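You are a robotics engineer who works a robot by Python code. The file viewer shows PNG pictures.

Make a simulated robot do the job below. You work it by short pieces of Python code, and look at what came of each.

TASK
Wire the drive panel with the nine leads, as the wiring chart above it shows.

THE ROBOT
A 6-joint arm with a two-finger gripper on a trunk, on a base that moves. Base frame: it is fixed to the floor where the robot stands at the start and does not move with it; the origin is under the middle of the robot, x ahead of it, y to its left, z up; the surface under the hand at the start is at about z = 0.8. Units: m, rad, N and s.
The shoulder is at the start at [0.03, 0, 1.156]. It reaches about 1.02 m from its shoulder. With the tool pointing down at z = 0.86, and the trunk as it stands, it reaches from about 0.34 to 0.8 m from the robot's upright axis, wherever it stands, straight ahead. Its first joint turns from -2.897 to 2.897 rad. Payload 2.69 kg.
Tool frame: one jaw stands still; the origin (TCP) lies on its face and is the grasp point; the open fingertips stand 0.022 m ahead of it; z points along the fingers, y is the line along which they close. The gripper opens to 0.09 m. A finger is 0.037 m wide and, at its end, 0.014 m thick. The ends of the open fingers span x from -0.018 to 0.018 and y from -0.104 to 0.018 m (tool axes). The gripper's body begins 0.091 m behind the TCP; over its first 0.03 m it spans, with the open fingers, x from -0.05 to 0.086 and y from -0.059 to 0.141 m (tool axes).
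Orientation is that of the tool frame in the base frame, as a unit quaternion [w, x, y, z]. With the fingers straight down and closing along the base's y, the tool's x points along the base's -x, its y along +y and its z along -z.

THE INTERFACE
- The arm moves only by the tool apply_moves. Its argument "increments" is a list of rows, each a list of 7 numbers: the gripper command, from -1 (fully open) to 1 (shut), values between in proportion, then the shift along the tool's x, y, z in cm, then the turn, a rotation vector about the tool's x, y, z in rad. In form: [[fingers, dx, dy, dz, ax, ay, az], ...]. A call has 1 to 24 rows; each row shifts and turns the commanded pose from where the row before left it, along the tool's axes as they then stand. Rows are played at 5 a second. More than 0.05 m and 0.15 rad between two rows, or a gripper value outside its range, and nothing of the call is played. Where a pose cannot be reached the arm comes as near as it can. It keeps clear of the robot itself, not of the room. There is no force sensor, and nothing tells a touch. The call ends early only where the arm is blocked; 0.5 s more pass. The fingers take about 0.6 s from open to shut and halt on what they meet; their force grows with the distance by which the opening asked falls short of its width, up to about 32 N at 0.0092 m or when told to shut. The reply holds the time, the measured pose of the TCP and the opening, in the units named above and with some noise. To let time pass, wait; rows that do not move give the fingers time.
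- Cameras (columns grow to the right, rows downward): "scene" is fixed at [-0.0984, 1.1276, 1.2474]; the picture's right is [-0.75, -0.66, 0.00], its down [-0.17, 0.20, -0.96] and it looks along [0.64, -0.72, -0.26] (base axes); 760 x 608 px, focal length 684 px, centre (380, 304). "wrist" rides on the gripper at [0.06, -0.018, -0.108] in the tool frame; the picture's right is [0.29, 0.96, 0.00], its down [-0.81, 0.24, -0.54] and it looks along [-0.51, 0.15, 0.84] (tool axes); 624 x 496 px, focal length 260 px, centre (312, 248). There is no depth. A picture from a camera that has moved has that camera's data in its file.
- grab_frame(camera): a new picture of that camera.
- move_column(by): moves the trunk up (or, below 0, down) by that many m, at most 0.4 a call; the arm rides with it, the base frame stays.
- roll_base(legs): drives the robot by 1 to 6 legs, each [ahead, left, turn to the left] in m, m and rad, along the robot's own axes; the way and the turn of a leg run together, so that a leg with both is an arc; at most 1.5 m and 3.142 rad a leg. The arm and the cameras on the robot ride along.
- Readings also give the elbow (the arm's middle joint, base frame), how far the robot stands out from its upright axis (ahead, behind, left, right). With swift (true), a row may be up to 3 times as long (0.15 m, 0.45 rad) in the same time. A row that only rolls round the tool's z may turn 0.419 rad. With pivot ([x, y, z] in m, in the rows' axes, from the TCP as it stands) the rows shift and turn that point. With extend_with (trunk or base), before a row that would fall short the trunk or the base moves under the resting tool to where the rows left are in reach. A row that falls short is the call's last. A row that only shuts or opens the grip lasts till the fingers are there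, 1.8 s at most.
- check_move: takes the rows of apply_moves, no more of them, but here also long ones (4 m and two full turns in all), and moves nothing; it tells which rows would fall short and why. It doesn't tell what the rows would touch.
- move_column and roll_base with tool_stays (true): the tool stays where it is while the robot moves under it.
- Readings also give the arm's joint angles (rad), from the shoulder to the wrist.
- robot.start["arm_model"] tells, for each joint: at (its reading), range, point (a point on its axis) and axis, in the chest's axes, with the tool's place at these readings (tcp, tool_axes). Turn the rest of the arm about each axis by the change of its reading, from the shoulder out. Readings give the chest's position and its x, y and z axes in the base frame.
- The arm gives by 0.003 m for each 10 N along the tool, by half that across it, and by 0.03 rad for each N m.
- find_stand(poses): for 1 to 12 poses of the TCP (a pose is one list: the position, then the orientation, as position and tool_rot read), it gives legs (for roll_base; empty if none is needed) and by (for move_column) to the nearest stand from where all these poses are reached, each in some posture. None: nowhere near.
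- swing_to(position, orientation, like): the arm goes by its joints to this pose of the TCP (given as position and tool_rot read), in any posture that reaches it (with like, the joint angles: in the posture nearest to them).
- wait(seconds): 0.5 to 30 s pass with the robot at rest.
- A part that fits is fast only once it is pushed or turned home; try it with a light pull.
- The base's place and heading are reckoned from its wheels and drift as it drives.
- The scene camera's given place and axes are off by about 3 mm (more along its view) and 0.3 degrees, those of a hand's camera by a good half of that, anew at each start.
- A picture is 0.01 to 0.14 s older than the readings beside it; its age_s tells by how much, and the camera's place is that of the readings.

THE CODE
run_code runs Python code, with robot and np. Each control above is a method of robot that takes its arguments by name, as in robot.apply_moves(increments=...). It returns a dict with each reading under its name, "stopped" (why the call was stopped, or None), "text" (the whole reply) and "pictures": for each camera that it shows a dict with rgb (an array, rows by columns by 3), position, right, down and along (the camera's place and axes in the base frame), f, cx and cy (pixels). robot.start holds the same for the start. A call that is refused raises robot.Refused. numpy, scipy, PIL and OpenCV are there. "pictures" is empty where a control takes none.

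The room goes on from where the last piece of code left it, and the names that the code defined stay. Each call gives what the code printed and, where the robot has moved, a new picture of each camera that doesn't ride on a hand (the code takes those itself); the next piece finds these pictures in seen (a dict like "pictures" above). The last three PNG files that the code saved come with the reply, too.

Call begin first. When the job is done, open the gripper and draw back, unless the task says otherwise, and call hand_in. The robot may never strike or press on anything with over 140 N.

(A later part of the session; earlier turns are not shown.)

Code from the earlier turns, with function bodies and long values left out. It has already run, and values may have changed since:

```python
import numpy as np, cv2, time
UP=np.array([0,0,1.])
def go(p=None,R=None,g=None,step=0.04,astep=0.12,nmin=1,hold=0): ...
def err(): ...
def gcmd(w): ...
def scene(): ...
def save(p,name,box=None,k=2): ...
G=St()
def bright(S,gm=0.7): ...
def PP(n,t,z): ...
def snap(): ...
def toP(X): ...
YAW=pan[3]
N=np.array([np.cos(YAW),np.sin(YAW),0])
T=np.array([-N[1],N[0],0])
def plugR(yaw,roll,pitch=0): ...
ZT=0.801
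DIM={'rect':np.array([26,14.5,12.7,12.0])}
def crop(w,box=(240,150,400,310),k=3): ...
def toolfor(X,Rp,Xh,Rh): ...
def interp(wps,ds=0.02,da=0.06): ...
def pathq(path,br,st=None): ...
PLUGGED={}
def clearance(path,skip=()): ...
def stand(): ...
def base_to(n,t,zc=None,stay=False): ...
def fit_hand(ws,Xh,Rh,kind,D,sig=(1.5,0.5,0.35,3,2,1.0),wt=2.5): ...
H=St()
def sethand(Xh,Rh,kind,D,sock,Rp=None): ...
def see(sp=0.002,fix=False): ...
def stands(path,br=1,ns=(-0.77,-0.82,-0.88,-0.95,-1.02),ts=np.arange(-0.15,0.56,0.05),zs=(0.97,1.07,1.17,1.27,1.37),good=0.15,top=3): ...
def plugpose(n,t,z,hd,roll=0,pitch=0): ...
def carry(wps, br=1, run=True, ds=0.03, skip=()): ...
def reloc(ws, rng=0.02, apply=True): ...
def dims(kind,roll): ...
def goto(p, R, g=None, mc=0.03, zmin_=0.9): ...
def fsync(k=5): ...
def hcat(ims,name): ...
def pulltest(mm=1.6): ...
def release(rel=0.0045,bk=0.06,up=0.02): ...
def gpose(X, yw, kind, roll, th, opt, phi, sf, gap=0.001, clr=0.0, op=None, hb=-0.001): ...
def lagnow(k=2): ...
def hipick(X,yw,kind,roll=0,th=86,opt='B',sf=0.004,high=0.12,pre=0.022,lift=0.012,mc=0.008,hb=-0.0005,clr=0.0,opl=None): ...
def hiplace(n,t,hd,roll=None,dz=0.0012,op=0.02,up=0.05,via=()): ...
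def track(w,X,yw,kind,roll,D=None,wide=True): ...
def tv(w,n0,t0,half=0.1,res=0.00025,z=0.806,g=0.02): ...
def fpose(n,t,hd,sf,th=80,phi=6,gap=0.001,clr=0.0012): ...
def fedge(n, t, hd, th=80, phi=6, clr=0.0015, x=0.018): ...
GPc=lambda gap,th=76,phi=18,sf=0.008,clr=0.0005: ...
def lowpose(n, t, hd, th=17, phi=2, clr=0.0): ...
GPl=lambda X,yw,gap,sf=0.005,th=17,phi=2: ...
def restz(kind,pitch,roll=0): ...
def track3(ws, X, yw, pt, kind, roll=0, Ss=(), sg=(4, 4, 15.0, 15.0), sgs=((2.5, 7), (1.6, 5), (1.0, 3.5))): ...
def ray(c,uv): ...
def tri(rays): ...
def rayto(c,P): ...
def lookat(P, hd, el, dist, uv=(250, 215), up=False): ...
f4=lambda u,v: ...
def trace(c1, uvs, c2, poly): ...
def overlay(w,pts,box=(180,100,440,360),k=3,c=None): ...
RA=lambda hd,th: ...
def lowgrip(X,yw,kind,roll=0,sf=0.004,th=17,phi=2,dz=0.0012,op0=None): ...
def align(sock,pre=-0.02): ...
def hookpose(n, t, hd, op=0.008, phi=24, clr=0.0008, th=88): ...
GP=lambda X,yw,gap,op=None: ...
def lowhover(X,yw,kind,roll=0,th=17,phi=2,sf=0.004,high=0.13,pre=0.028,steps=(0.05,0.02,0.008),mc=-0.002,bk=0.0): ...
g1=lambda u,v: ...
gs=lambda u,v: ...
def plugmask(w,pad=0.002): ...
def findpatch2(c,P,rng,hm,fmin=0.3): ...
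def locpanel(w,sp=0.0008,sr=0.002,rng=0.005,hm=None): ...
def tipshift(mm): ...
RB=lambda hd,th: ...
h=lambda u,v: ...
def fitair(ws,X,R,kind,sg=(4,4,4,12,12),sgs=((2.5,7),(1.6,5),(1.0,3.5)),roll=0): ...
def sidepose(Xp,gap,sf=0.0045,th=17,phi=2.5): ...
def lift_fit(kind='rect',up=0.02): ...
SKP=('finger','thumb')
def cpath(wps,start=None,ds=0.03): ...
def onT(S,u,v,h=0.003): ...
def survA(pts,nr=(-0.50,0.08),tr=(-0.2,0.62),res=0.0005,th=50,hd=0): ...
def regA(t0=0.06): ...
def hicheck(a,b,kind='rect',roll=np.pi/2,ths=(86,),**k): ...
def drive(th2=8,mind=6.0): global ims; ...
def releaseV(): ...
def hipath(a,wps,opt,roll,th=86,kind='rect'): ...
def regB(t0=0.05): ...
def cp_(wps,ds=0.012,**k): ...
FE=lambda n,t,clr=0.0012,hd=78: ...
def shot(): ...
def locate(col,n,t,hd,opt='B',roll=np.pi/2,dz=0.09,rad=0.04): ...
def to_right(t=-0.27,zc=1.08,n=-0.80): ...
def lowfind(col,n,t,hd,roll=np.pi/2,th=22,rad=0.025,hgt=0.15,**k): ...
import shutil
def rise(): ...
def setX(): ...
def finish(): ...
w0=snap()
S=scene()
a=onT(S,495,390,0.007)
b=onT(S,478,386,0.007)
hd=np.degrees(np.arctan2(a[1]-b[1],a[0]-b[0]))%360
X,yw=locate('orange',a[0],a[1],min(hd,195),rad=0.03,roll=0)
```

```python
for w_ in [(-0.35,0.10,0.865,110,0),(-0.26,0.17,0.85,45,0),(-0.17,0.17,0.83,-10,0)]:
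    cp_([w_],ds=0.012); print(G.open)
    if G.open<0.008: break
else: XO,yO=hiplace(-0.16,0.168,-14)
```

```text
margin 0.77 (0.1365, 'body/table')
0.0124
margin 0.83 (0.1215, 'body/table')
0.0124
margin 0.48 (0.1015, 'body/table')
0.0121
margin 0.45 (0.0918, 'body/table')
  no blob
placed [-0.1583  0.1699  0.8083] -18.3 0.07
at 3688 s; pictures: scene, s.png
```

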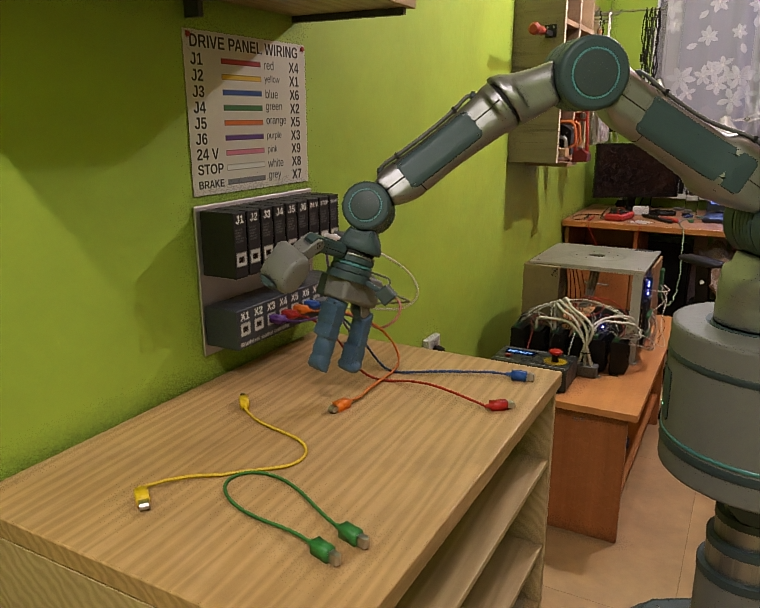

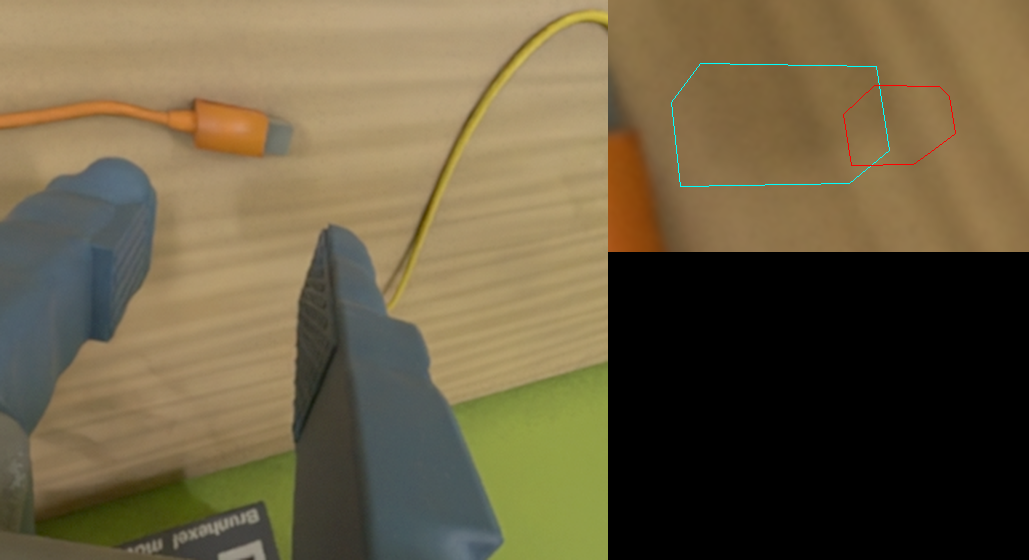

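```python
go(G.cp+UP*0.06-N*0.03,step=0.03)
X,yw=locate('orange',-0.2,0.19,80,rad=0.04,dz=0.06)
r=[track(H.wl,X,yw,'rect',ro) for ro in (np.pi/2,0)]; print([(toP(a[0]),np.degrees(a[1]-YAW).round(1),round(a[3],2)) for a in r]); hcat([a[2] for a in r],'f.png')
hcat([crop(bright(H.wl,0.85),(150,0,450,300),2.4)],'w.png')
```

```text
no blob
located [-0.1992  0.1775  0.8083] 75.6 0.57
[(array([-0.1992,  0.1775,  0.8083]), np.float64(75.6), np.float64(0.56)), (array([-0.1995,  0.1784,  0.8074]), np.float64(77.8), np.float64(0.36))]
at 3693 s; pictures: scene, f.png, w.png
```

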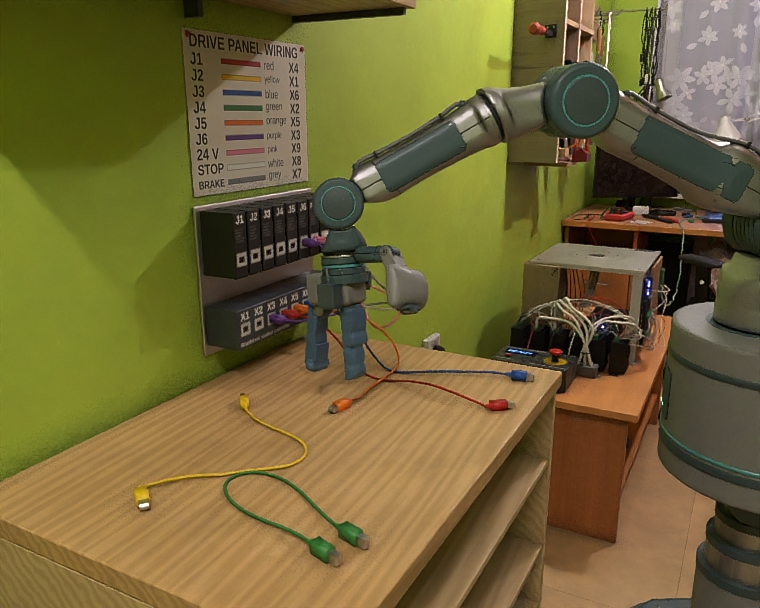

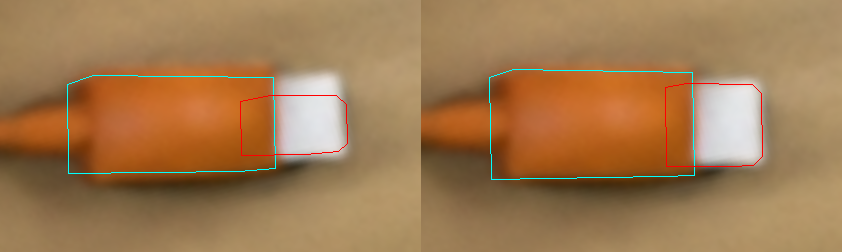

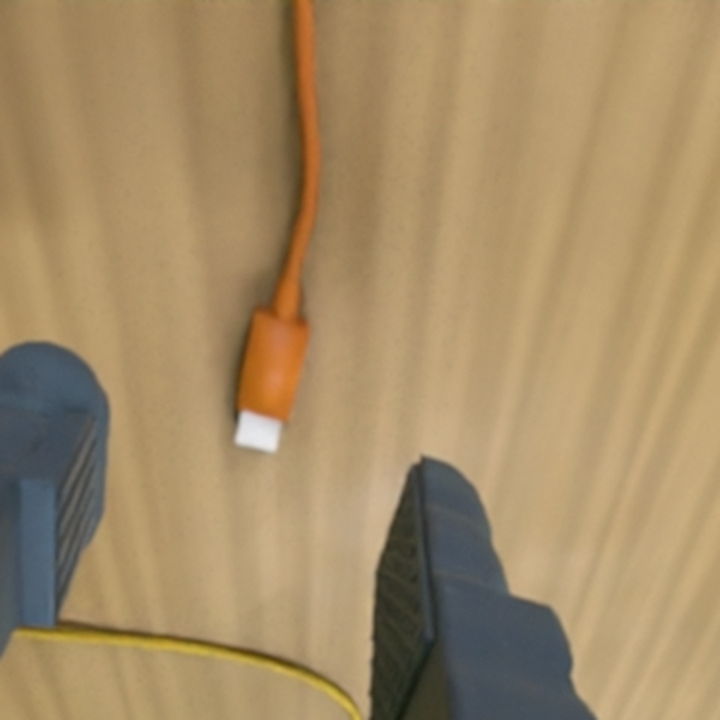

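```python
hipick(r[1][0],r[1][1],'rect',0,th=86,opt='B',high=0.06,lift=0.003)
carry([(-0.26,0.19,ZT+0.0095,88,0),(-0.325,0.195,ZT+0.0095,95,0)],skip=SKP,ds=0.008); print(G.open)
def hirelease(n,t,hd,roll,op=0.02,up=0.05):
    go(g=gcmd(G.open+0.005),hold=3)
    go(G.cp+UP*0.004,g=gcmd(op-0.003),hold=1); go(G.cp+UP*0.008+G.cR[:,1]*0.002,g=gcmd(op),hold=1); go(G.cp+UP*up-G.cR[:,1]*0.004,g=gcmd(op+0.03),step=0.015,hold=2)
    w=snap(); hcat([crop(bright(w),(120,50,500,400),1.6),tv(w,n,t,0.06,0.0002)],'s.png'); return w
p,R=plugpose(-0.325,0.195,ZT+0.0075,95,0); go(p,R,step=0.003); w=hirelease(-0.325,0.195,95,0)
```

```text
phi 13.2 margin 0.23 (0.0513, 'wrist/panel')
0.05 [-0.2002  0.1771  0.8074] 78.6 0.36
0.022 [-0.2     0.1782  0.8074] 78.8 0.35
at [-0.7 -0.3  1.7] [ 0.5 -0.8  1.8] phi 19.1 openings [0.0165, 0.0141, 0.0131, 0.0131]
margin 0.42 (0.0736, 'wrist/panel')
0.0131
at 3712 s; pictures: scene, f.png, w.png, s.png
```

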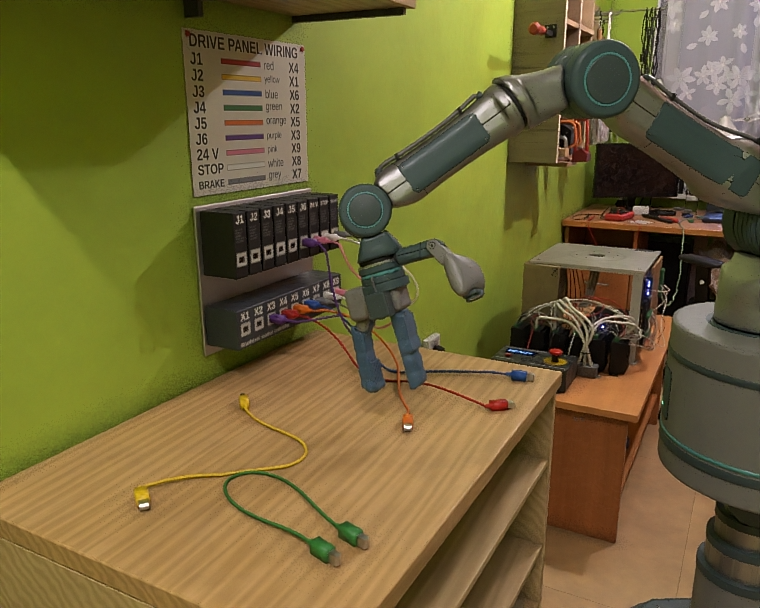

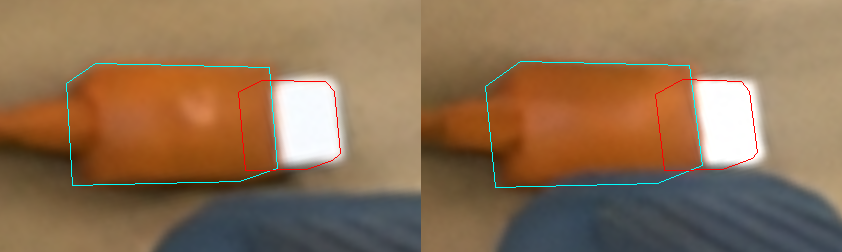

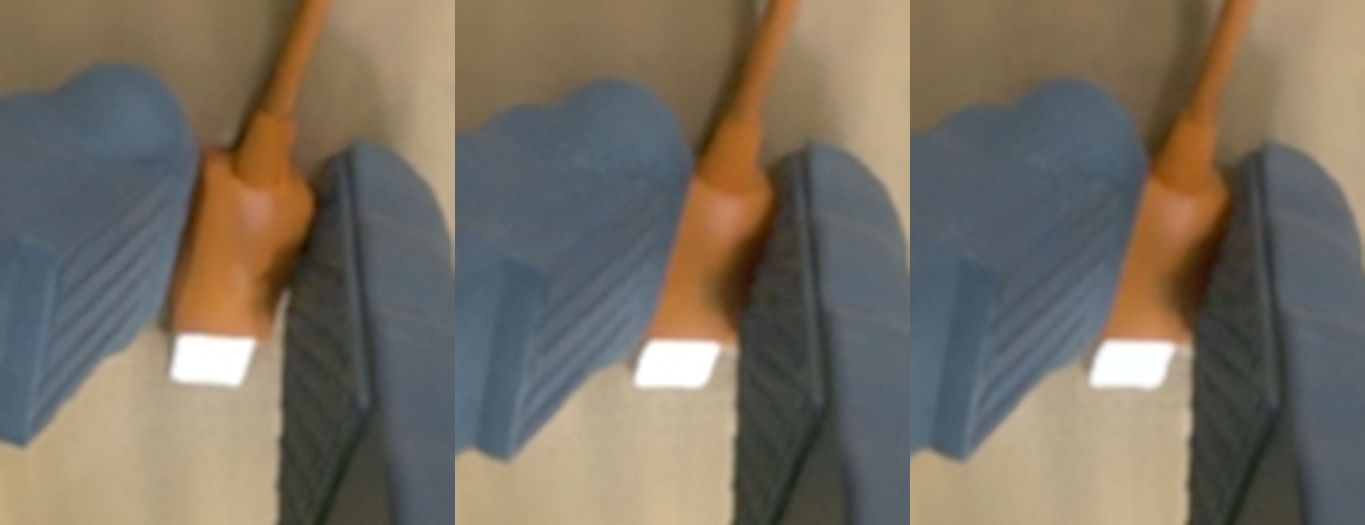

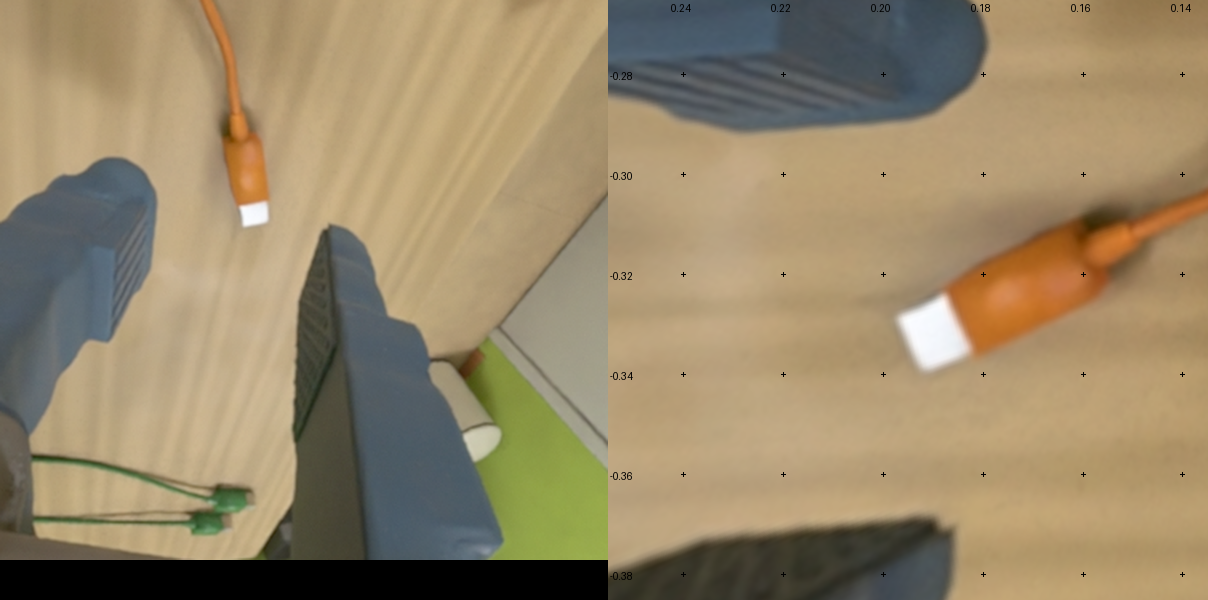

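```python
def lowpath(a,wps,roll,th=20):
    Wd,Hh=dims('rect',roll); X=PP(a[0],a[1],ZT+Hh/2); yw=YAW+np.radians(a[2]); p,R,ph=gpose(X,yw,'rect',roll,th,'A',2,0.004,0.001,0.0)
    Xh=R.T@(X-p); Rh=R.T@plugR(yw,roll)
    pl=interp([(X+UP*0.12,plugR(yw,roll)),(X,plugR(yw,roll))]+[(PP(*w_[:3]),plugR(YAW+np.radians(w_[3]),np.radians(w_[4]),np.radians(w_[5]))) for w_ in wps],0.03,0.09)
    return [toolfor(X_,R_,Xh,Rh) for X_,R_ in pl]
WJ=[(-0.32,0.18,0.92,110,0,0),(-0.25,0.12,1.02,50,0,0),(-0.13,0.01,1.03,0,0,0),(0,0,1.0146,0,0,0),(0,0,1.0146,0,0,12)]
P=lowpath((-0.33,0.183,116),WJ,0); print(clearance(P,SKP))
for br in (1,-1): print(br,stands(P,br,ts=np.arange(-0.35,0.61,0.05),zs=(0.92,1.0,1.1,1.2,1.3,1.37),good=0.3,top=5))
```

```text
(0.0065, 'block/table')
1 [(0.3, (-0.77, 0.3, 1.2)), (0.32, (-0.77, 0.3, 1.3)), (0.28, (-0.77, 0.25, 1.1)), (0.26, (-0.77, 0.25, 1.2)), (0.25, (-0.82, 0.25, 1.2))]
-1 [(0.16, (-0.77, 0.15, 0.92)), (0.16, (-0.82, 0.2, 1.0)), (0.16, (-0.77, 0.2, 1.0)), (0.16, (-0.82, 0.25, 1.1)), (0.15, (-0.88, 0.15, 1.0))]
at 3712 s; pictures: none, as the robot has not moved
```

```python
go(G.cp+UP*0.12,step=0.03); goto(PP(-0.32,-0.10,1.10),RB(40,86),g=-1)
base_to(-0.78,0.28,1.2); print(stand(),toP(G.cp))
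ws=[]
for p_,hd in (((-0.30,0.10,1.02),-10),((-0.32,0.03,1.04),0)):
    goto(PP(*p_),RB(hd,62),g=-1); ws.append(snap())
reloc(ws)
goto(PP(-0.33,0.16,1.06),RA(116,80),g=gcmd(0.05)); print(G.q.round(2))
```

```text
[-0.7799  0.275   1.197 ] [-0.2987  0.4419  1.2229]
drift mm [-3.5  5.2] mrad -1.4 [17, 16] [-0.3  0.2  0.7  0.6 -2.1  0.4  0.3 -0.2  0.2  0.8 -1.3 -0.7]
[0.33 0.4  0.   2.04 0.17 0.84 0.65]
at 3732 s; pictures: scene
```

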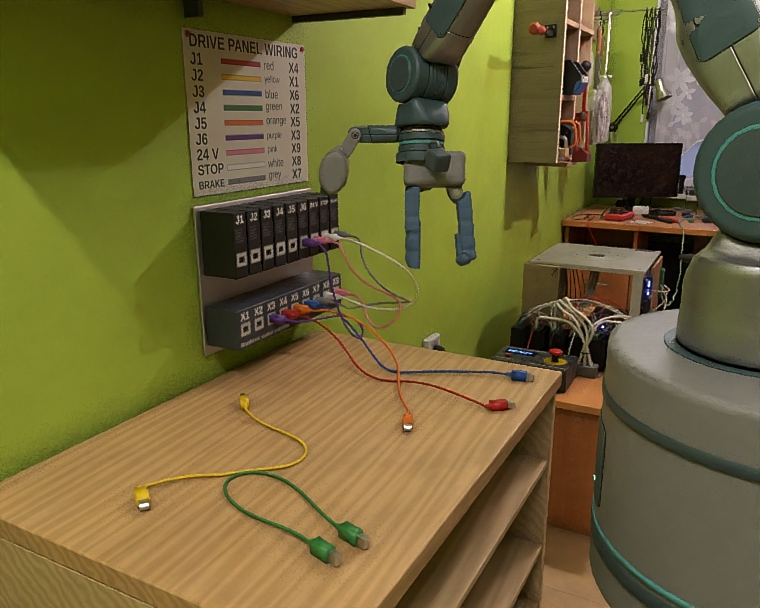

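```python
X_,y_=lowfind('orange',-0.329,0.183,116,roll=0,th=21,hgt=0.16)
```

```text
no blob
[-0.3259  0.184   0.8074] 115.8 0.28
margin 0.35 (0.0085, 'block/table')
0.05 [-0.3251  0.1818  0.8074] 116.1 0.31
0.02 [-0.326   0.1818  0.8074] 115.7 0.32
0.008 [-0.3265  0.1812  0.8074] 116.1 0.3
at 3739 s; pictures: scene, f.png, w.png
```

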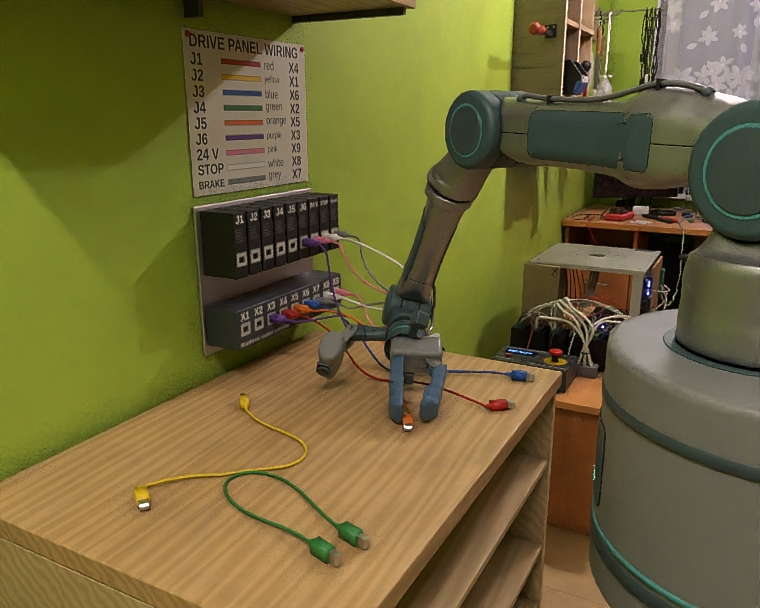

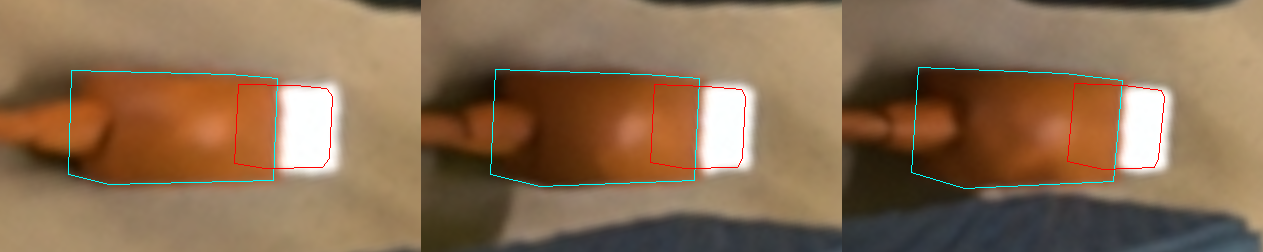

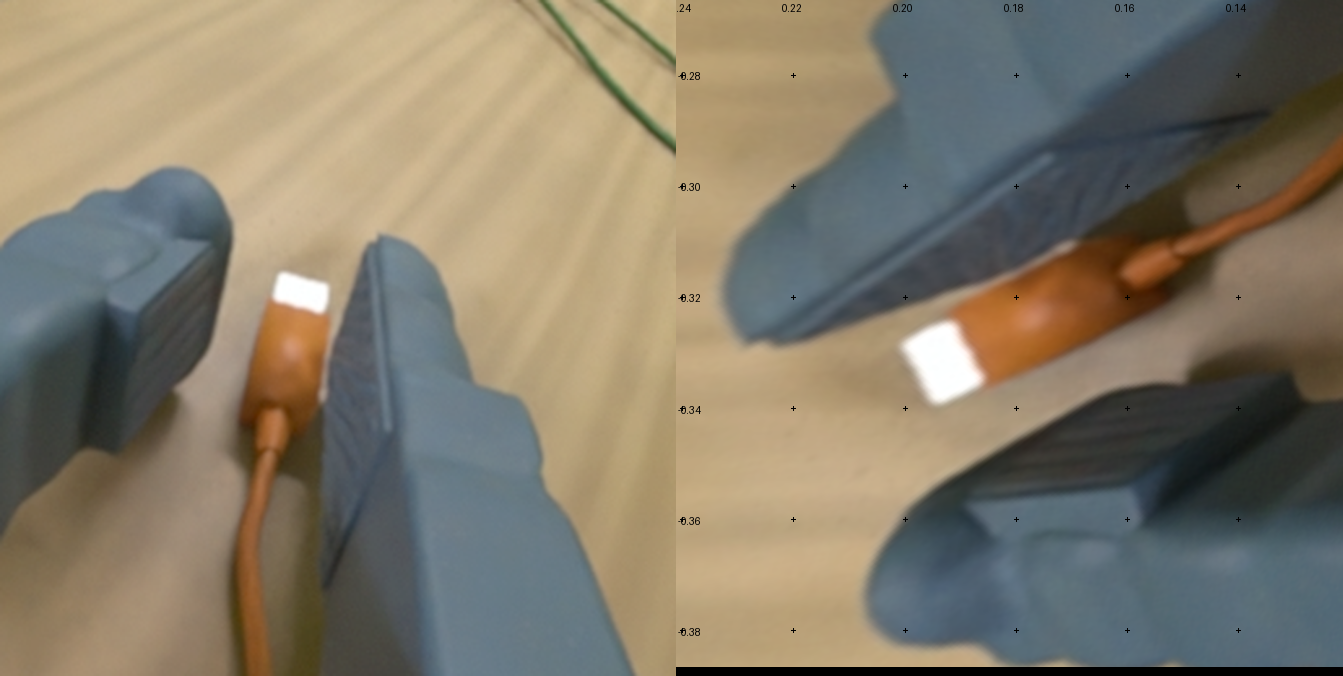

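```python
lowgrip(X_,y_,'rect',0,sf=0.0035,th=19.5,dz=0.0015)
lift_fit(); print((H.X0*1000).round(1))
```

```text
lag [-2.6  2.1 -1.1] at [-1.1 -1.5 -1.3]
[0.0154, 0.0145, 0.0138]
open 0.0138 fit [ 0.8  -0.32  0.18 -1.56  0.14  0.49] [-6.1 -7.2 28.7]
[-6.3 -7.  27.9]
at 3747 s; pictures: scene, f.png, w.png
```

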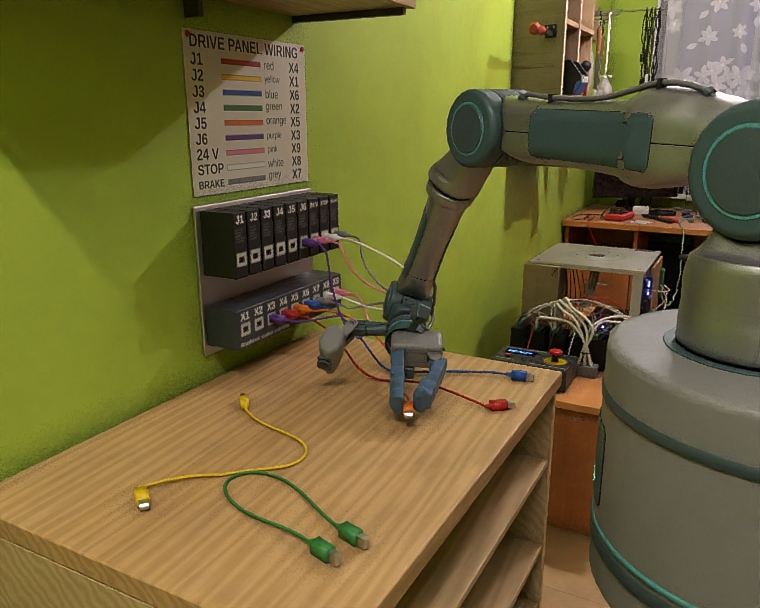

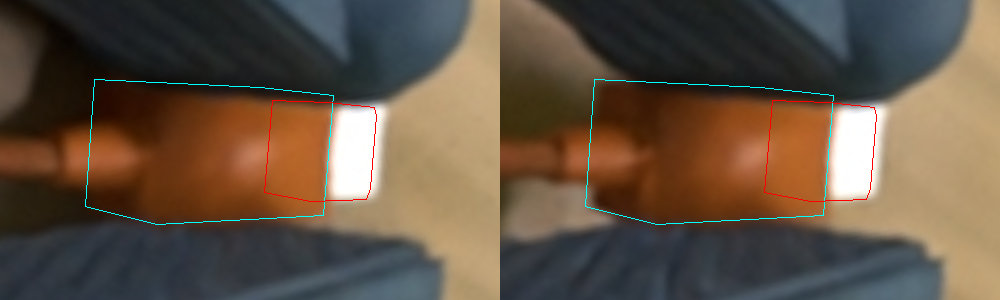

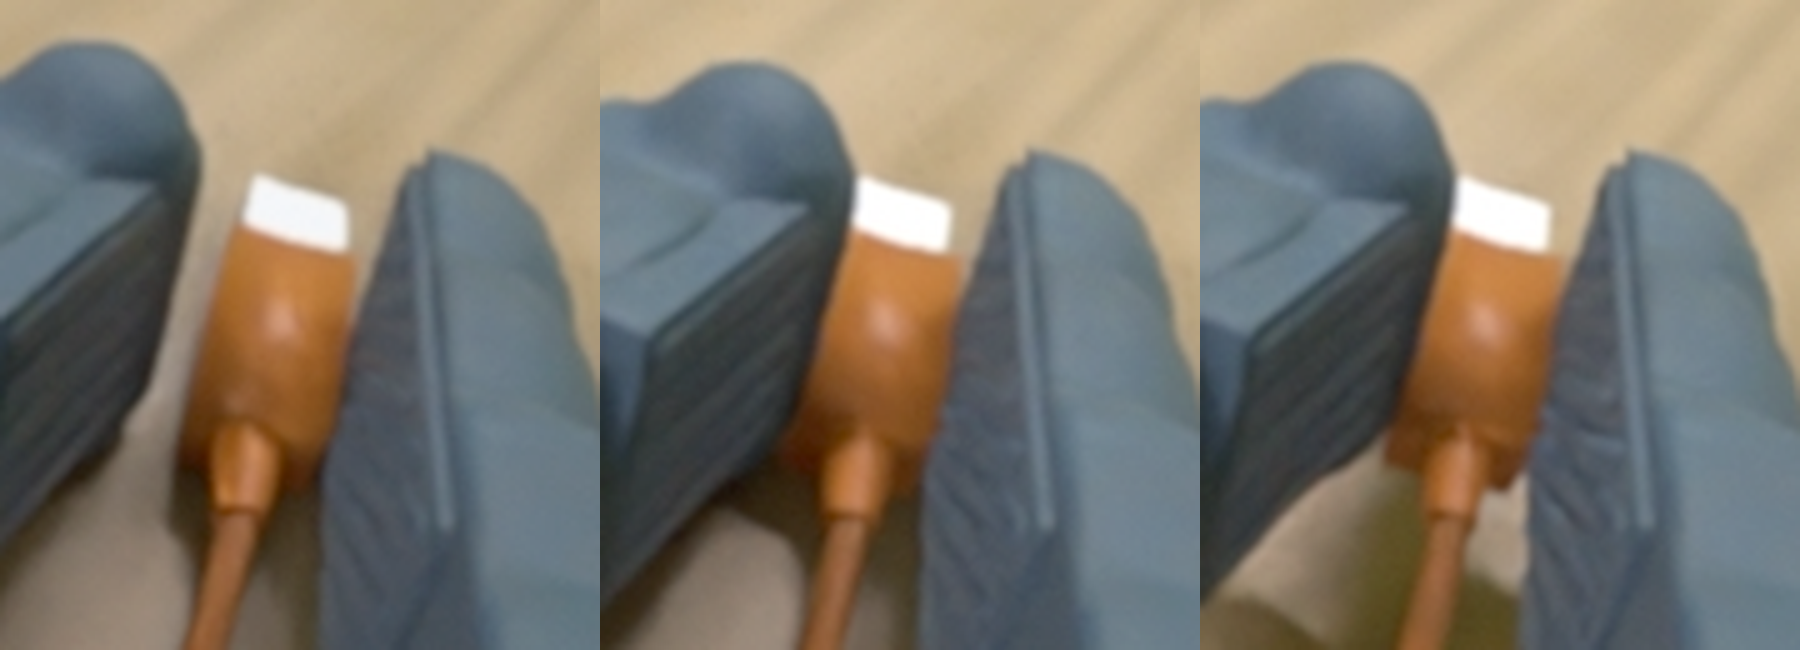

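```python
H.X=np.array([-6.1,-7.1,28.8])/1000; H.R=H.R0.copy()
for w_ in [(-0.31,0.17,0.92,110,0,0),(-0.25,0.13,1.01,60,0,0),(-0.19,0.06,1.035,15,0,0),(-0.09,0.005,1.03,0,0,0)]:
    carry([w_],skip=SKP+('block',) if w_[2]<0.95 else SKP,ds=0.01); print(G.open)
    if G.open<0.01: raise RuntimeError('lost')
sethand(H.X,H.R,'rect',DIM['rect'],'J5',plugR(YAW,0)); H.Wd=0.0145
print(see(0.004,True)); w2=snap(); save(bright(H.w,0.8),'w.png',(60,0,560,420),2)
Xh,Rh,x,ims=fit_hand([H.w,w2],H.X,H.R,'rect',DIM['rect'],sig=(1.5,0.4,0.7,2,1,1.2)); print(x.round(2),(Xh*1000).round(1)); hcat(ims,'f.png')
```

```text
margin 0.30 (0.0407, 'body/table')
0.0138
margin 0.30 (0.0854, 'block/X3')
0.0138
margin 0.40 (0.138, 'block/J6')
0.0138
margin 0.40 (0.1656, 'block/J8')
0.0138
tip [-80.3   5.9  14.2] lag [-2.1  0.7 -1.4] rot [ 4. -3.  2.] k 20 rms 0.07 open 0.0138
[-13.96  -2.96 -13.13  -0.83   0.9    2.08] [ 2.2 -9.9 11.2]
at 3758 s; pictures: scene, w.png, f.png
```

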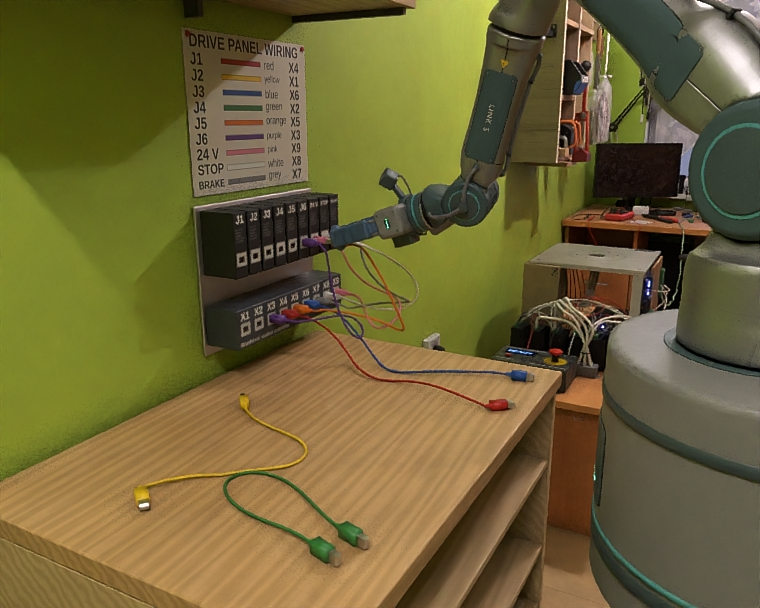

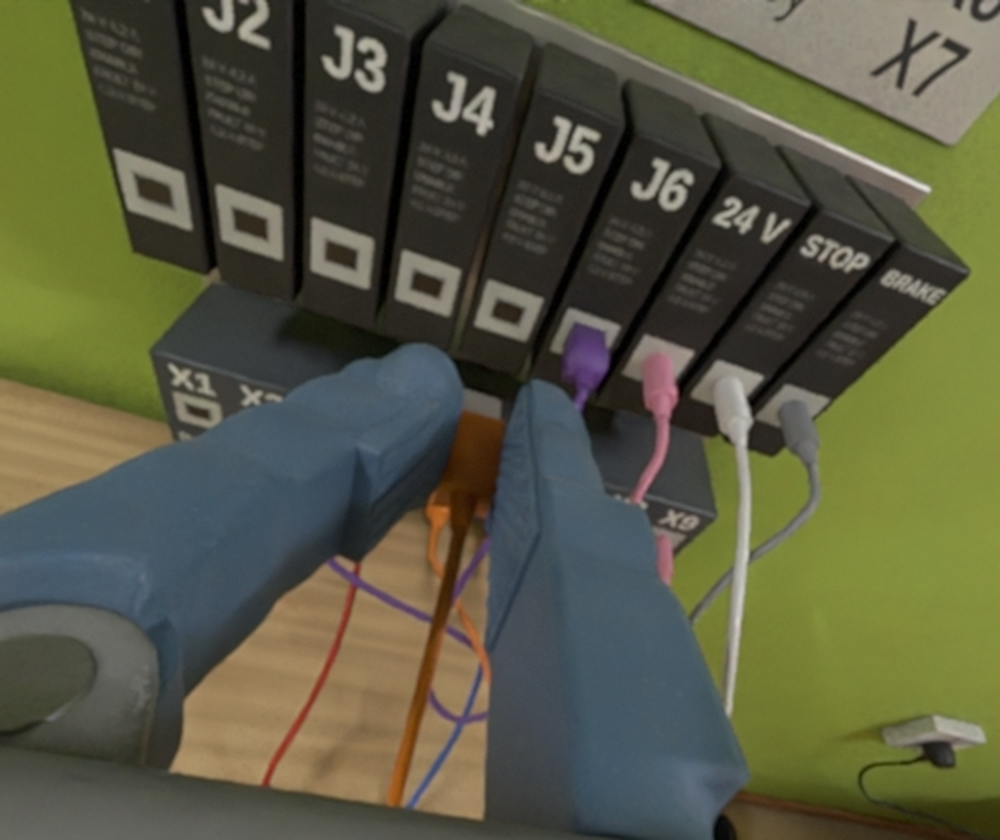

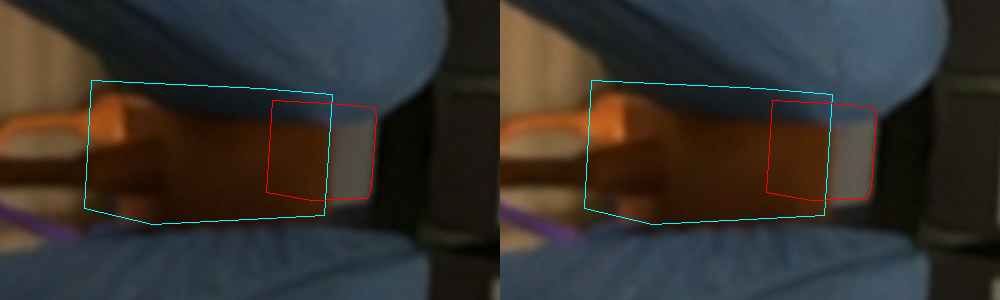

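```python
align('J5')
```

```text
tip [-20.3  -0.   -0.1] lag [-3.6  0.1 -1.7] rot [ 3. -5.  3.] k 16 rms 0.06 open 0.0138
2 tip [-8.3 -0.4  0.8] lag [-2.6  0.1 -0.8] rot [ 3. -4.  4.] k 16 rms 0.06 open 0.0138
2 tip [-3.8 -0.2  0. ] lag [-2.6  0.  -1.9] rot [ 3. -4.  3.] k 16 rms 0.08 open 0.0138
at 3763 s; pictures: scene, w.png
```

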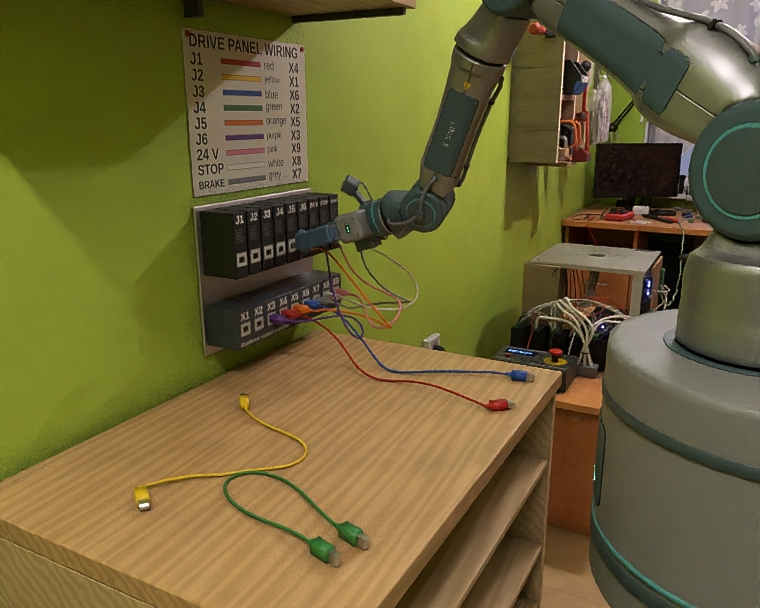

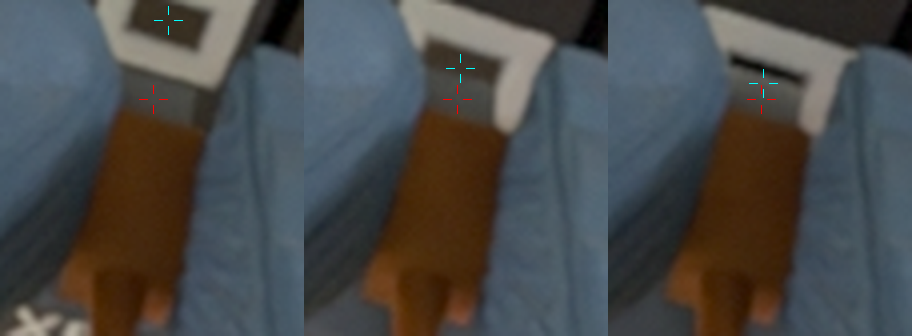

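```python
ok=drive(); print(ok); shutil.copy('w.png','f.png')
if ok and (H.lag-H.lag0)[0]<-6.5:
    d=pulltest(); print(d)
    if d<0.6:
        release(); w=snap(); hcat([crop(bright(H.wend,0.75),(200,120,420,340),3),crop(bright(w,0.75),(200,120,420,340),3)],'w.png'); print(PLUGGED)
```

```text
tip [-1.6 -0.7 -0. ] lag [-2.4 -0.5 -2. ] rot [ 3. -3.  4.] k 15 rms 0.06 open 0.0138 dlag [ 0.2 -0.5 -0. ] corner -12.6
tip [ 0.1 -0.5  0.2] lag [-2.7 -0.2 -1.7] rot [ 3. -3.  3.] k 15 rms 0.07 open 0.0138 dlag [-0.1 -0.3  0.2] corner -10.9
tip [ 1.3 -0.6  0.1] lag [-3.5 -0.3 -1.8] rot [ 3. -2.  3.] k 15 rms 0.05 open 0.0138 dlag [-1.  -0.3  0.1] corner -9.7
tip [ 2.9 -0.8  0.1] lag [-3.8 -0.6 -1.7] rot [ 3. -0.  4.] k 15 rms 0.05 open 0.0138 dlag [-1.3 -0.6  0.2] corner -8.0
tip [ 5.1 -0.7  0.2] lag [-3.7 -0.4 -1.6] rot [ 3. -1.  2.] k 15 rms 0.06 open 0.0138 dlag [-1.1 -0.4  0.3] corner -5.9
tip [ 6.1 -0.7  0.2] lag [-4.6 -0.5 -1.6] rot [4. 0. 4.] k 15 rms 0.05 open 0.0138 dlag [-2.1 -0.6  0.3] corner -4.8
tip [ 6.8 -0.7  0.2] lag [-6.  -0.6 -1.6] rot [4. 1. 4.] k 15 rms 0.06 open 0.0138 dlag [-3.4 -0.6  0.4] corner -4.1
tip [ 7.6 -0.7  0.2] lag [-7.1 -0.5 -1.5] rot [4. 2. 4.] k 14 rms 0.06 open 0.0138 dlag [-4.6 -0.5  0.4] corner -3.3
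before closing tip [ 8.3 -1.2  0.2] lag [-2.  -0.1 -2.1] rot [-1. -4. -2.] k 13 rms 0.05 open 0.0190
closed 0.0147 0.014 tip [ 7.3 -1.   0.3] lag [-2.9 -0.  -1.8] rot [ 1. -0.  1.] k 16 rms 0.04 open 0.0140 corner -6.1
tip [ 7.3 -1.   0.3] lag [-4.4 -0.  -1.8] rot [1. 0. 0.] k 16 rms 0.04 open 0.0140 dlag [-1.5  0.   0. ] corner -6.1
tip [ 7.3 -1.   0.3] lag [-5.9 -0.  -1.8] rot [2. 1. 1.] k 16 rms 0.04 open 0.0140 dlag [-3. -0.  0.] corner -6.1
tip [ 7.8 -0.9  0.3] lag [-6.9 -0.  -1.8] rot [3. 3. 3.] k 15 rms 0.04 open 0.0137 dlag [-4.  -0.   0.1] corner -5.6
tip [10.1 -0.9  0.3] lag [-6.1 -0.  -1.8] rot [3. 2. 3.] k 16 rms 0.06 open 0.0137 dlag [-3.2  0.   0. ] corner -3.3
tip [11.6 -0.8  0.3] lag [-6.2  0.1 -1.8] rot [3. 2. 3.] k 15 rms 0.06 open 0.0137 dlag [-3.2  0.1  0. ] corner -1.8
tip [11.6 -0.7  0.3] lag [-7.6  0.1 -1.8] rot [3. 2. 3.] k 15 rms 0.06 open 0.0137 dlag [-4.7  0.1  0. ] corner -1.8
tip [11.7 -0.6  0.3] lag [-9.   0.2 -1.8] rot [4. 2. 4.] k 15 rms 0.05 open 0.0137 dlag [-6.1  0.2  0. ] corner -1.7
tip [11.9 -0.4  0.2] lag [-10.3   0.3  -1.8] rot [4. 2. 5.] k 15 rms 0.05 open 0.0137 dlag [-7.4  0.4  0. ] corner -1.5
True
home 11.9, unloaded 11.9, pulled 11.9 dlag [ 1.6  0.6 -0.1]
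again home 11.9
-0.030503665467703556
{'X8': 'white', 'J8': 'white', 'X7': 'grey', 'J9': 'grey', 'X9': 'pink', 'J7': 'pink', 'X6': 'blue', 'X5': 'orange', 'X4': 'red', 'X3': 'purple', 'J6': 'purple', 'J5': 'orange'}
at 3785 s; pictures: scene, f.png, w.png
```

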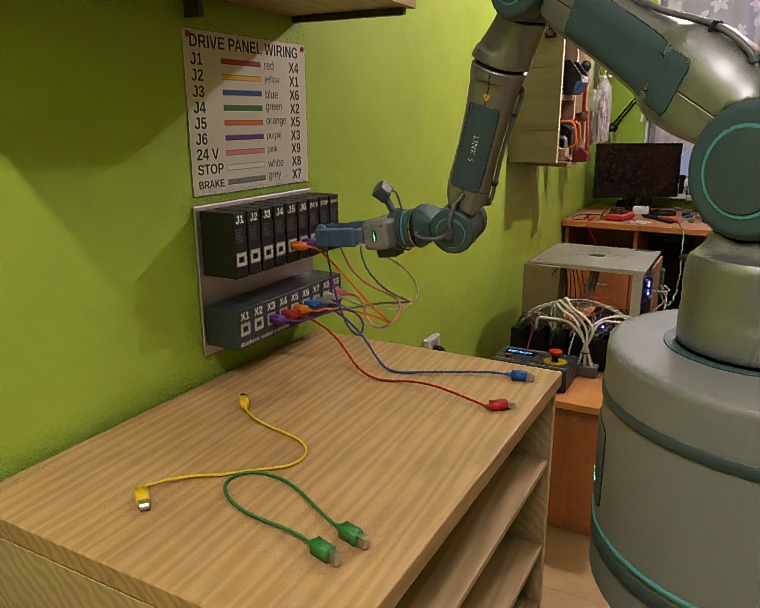

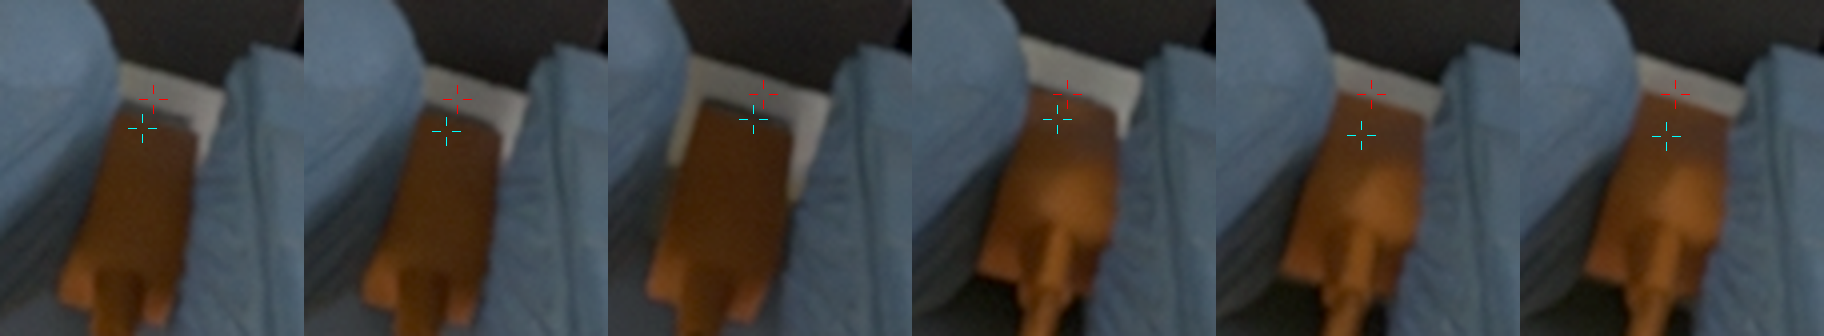

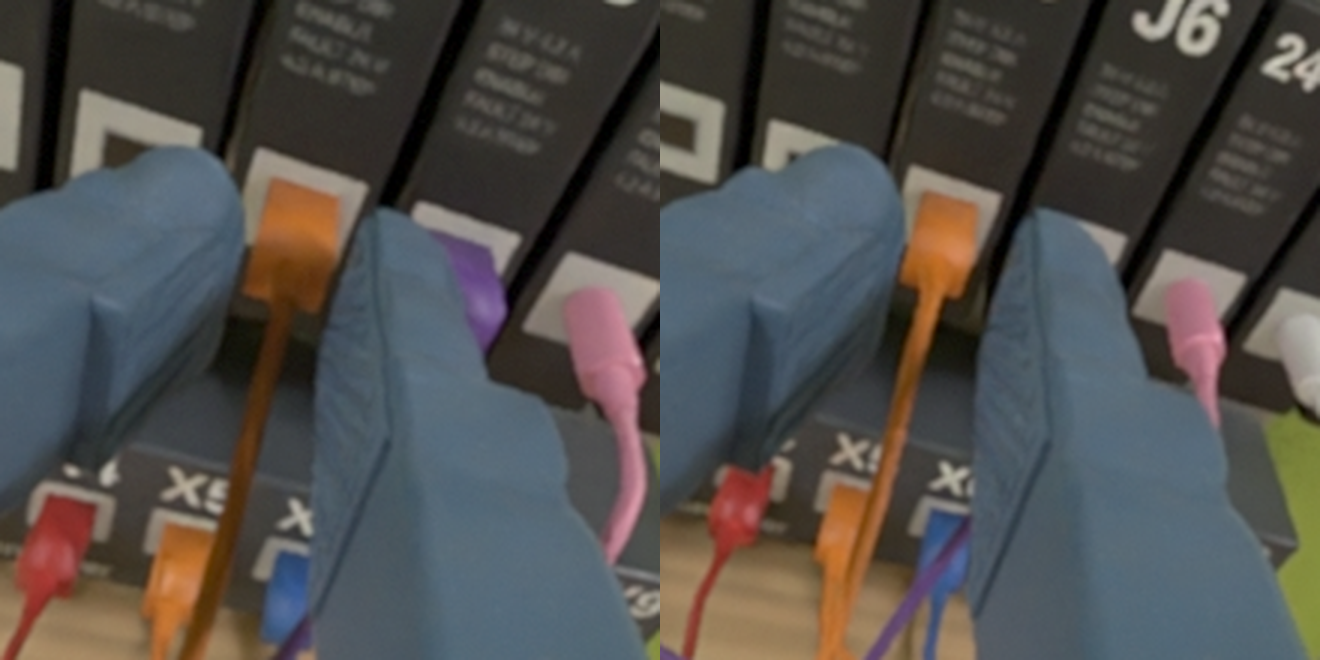

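```python
fsync(); go(G.cp-N*0.05+UP*0.05+T*0.02,step=0.015); go(G.cp-N*0.08+UP*0.03+T*0.04,step=0.025)
WG=[(-0.38,0.49,0.90,150,0),(-0.34,0.47,1.0,70,0),(-0.34,0.46,1.12,-10,5),(-0.36,0.46,1.24,-35,30),(-0.35,0.45,1.30,-40,35),(-0.35,0.29,1.30,-45,35),(-0.34,0.29,1.262,-45,35),(-0.33,0.23,1.245,-45,35),(-0.31,0.15,1.18,-45,25),(-0.22,0.125,1.03,-30,0),(-0.14,0.125,0.83,-10,0)]
P=hipath((-0.392,0.498,168),WG,'B',np.pi/2,86); print(round(pathq(P,1)[0],2),clearance(P,SKP),[round(pathq(P,1,(-0.78,0.275,z))[0],2) for z in (0.98,1.05,1.12)],stands(P,good=0.3))
```

```text
resync [-1.4  0.6 -0.5] [-1.7  0.1 -1.9]
0.12 (0.0813, 'body/table') [np.float64(0.62), np.float64(0.44), np.float64(0.27)] [(0.39, (-0.783, 0.278, 1.07)), (0.59, (-0.783, 0.278, 0.97)), (0.37, (-0.77, 0.3, 1.07))]
at 3789 s; pictures: scene
```

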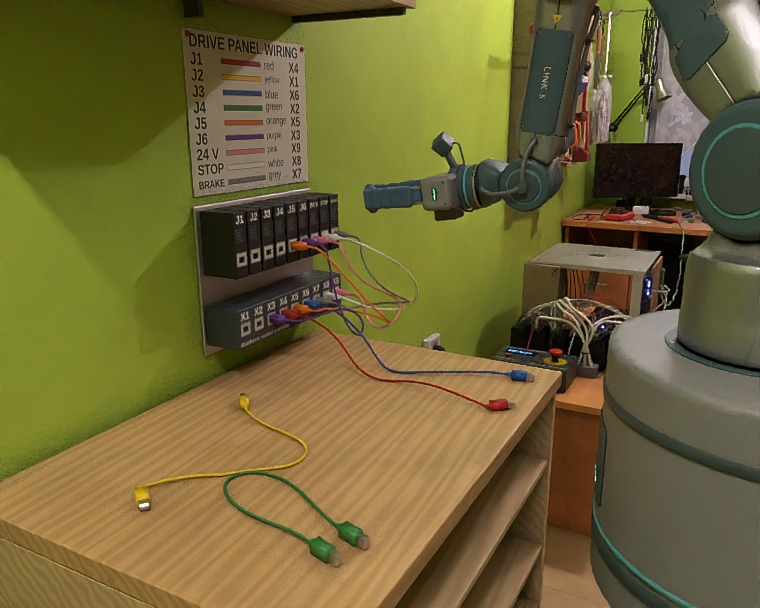

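```python
goto(PP(-0.33,0.25,1.15),RB(60,86),g=-1); base_to(*stand()[:2],1.0,True); print(stand(),err())
goto(PP(-0.36,0.45,1.0),RB(120,86))
X,yw=locate('green',-0.395,0.496,168,rad=0.02)
hipick(X,yw,'rect',np.pi/2,th=86,opt='B',high=0.07)
```

```text
[-0.7826  0.2792  1.0002] meas-cmd mm [-0.4 -2.1  0.1] mrad [8.1 4.3 3. ]
located [-0.3904  0.4995  0.8083] 163.8 0.24
phi 14.7 margin 0.56 (0.0722, 'body/table')
0.05 [-0.3898  0.4991  0.8083] 164.9 0.3
0.022 [-0.3893  0.4994  0.8083] 164.7 0.26
at [0.2 0.3 0.4] [-1.6  1.  -0.1] phi 21.4 openings [0.0144, 0.0132, 0.0125, 0.0125]
at 3818 s; pictures: scene, f.png, w.png
```

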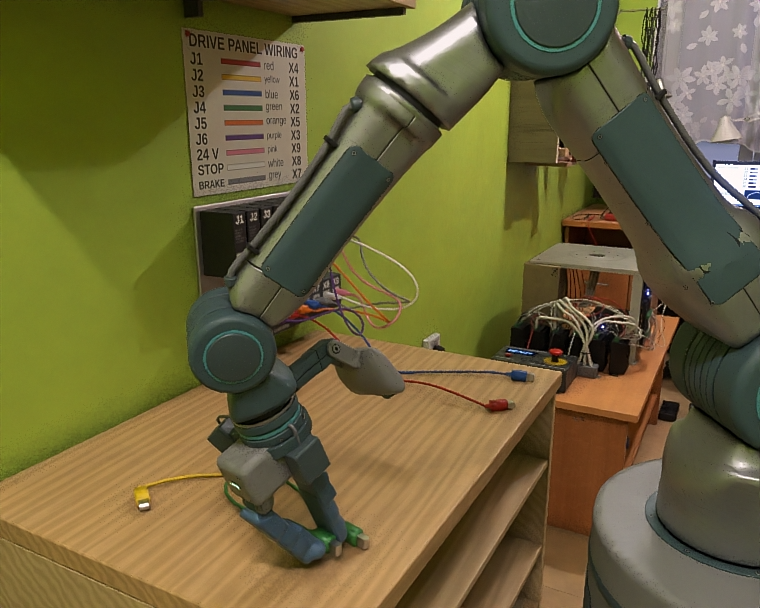

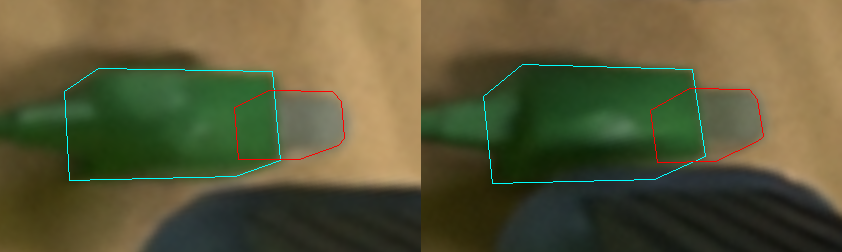

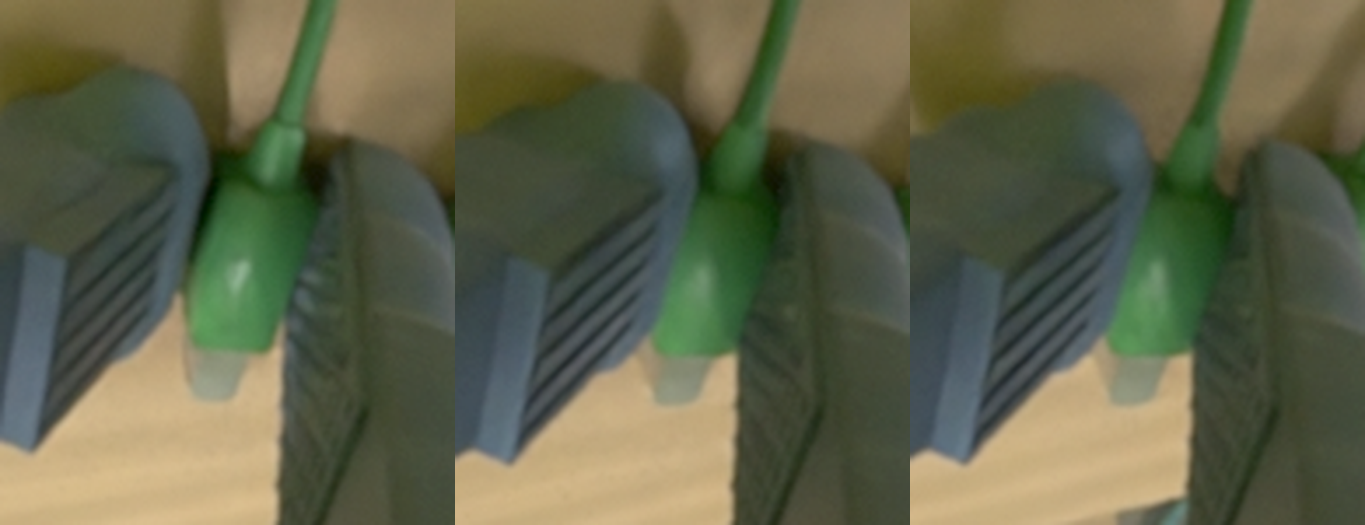

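```python
cp_([(-0.37,0.49,0.90,150,0),(-0.32,0.47,1.0,80,0)],ds=0.016); print(G.open)
cp_([(-0.31,0.46,1.12,-5,5)],ds=0.014); print(G.open); S1=scene()
cp_([(-0.33,0.46,1.24,-35,30),(-0.32,0.45,1.30,-40,35)],ds=0.008); print(G.open)
cp_([(-0.32,0.29,1.30,-45,35)],ds=0.008); robot.wait(seconds=2.0); S2=scene()
hcat([crop(S_,(180,250,500,600),2.6) for S_ in (S1,S2)],'s.png'); print(G.open)
```

```text
margin 0.59 (0.0909, 'body/table')
0.0125
margin 0.59 (0.1022, 'wrist/shelf')
0.0125
margin 0.69 (0.1396, 'wrist/shelf')
0.0122
margin 0.76 (0.1412, 'block/shelf')
0.0122
at 3840 s; pictures: scene, s.png
```

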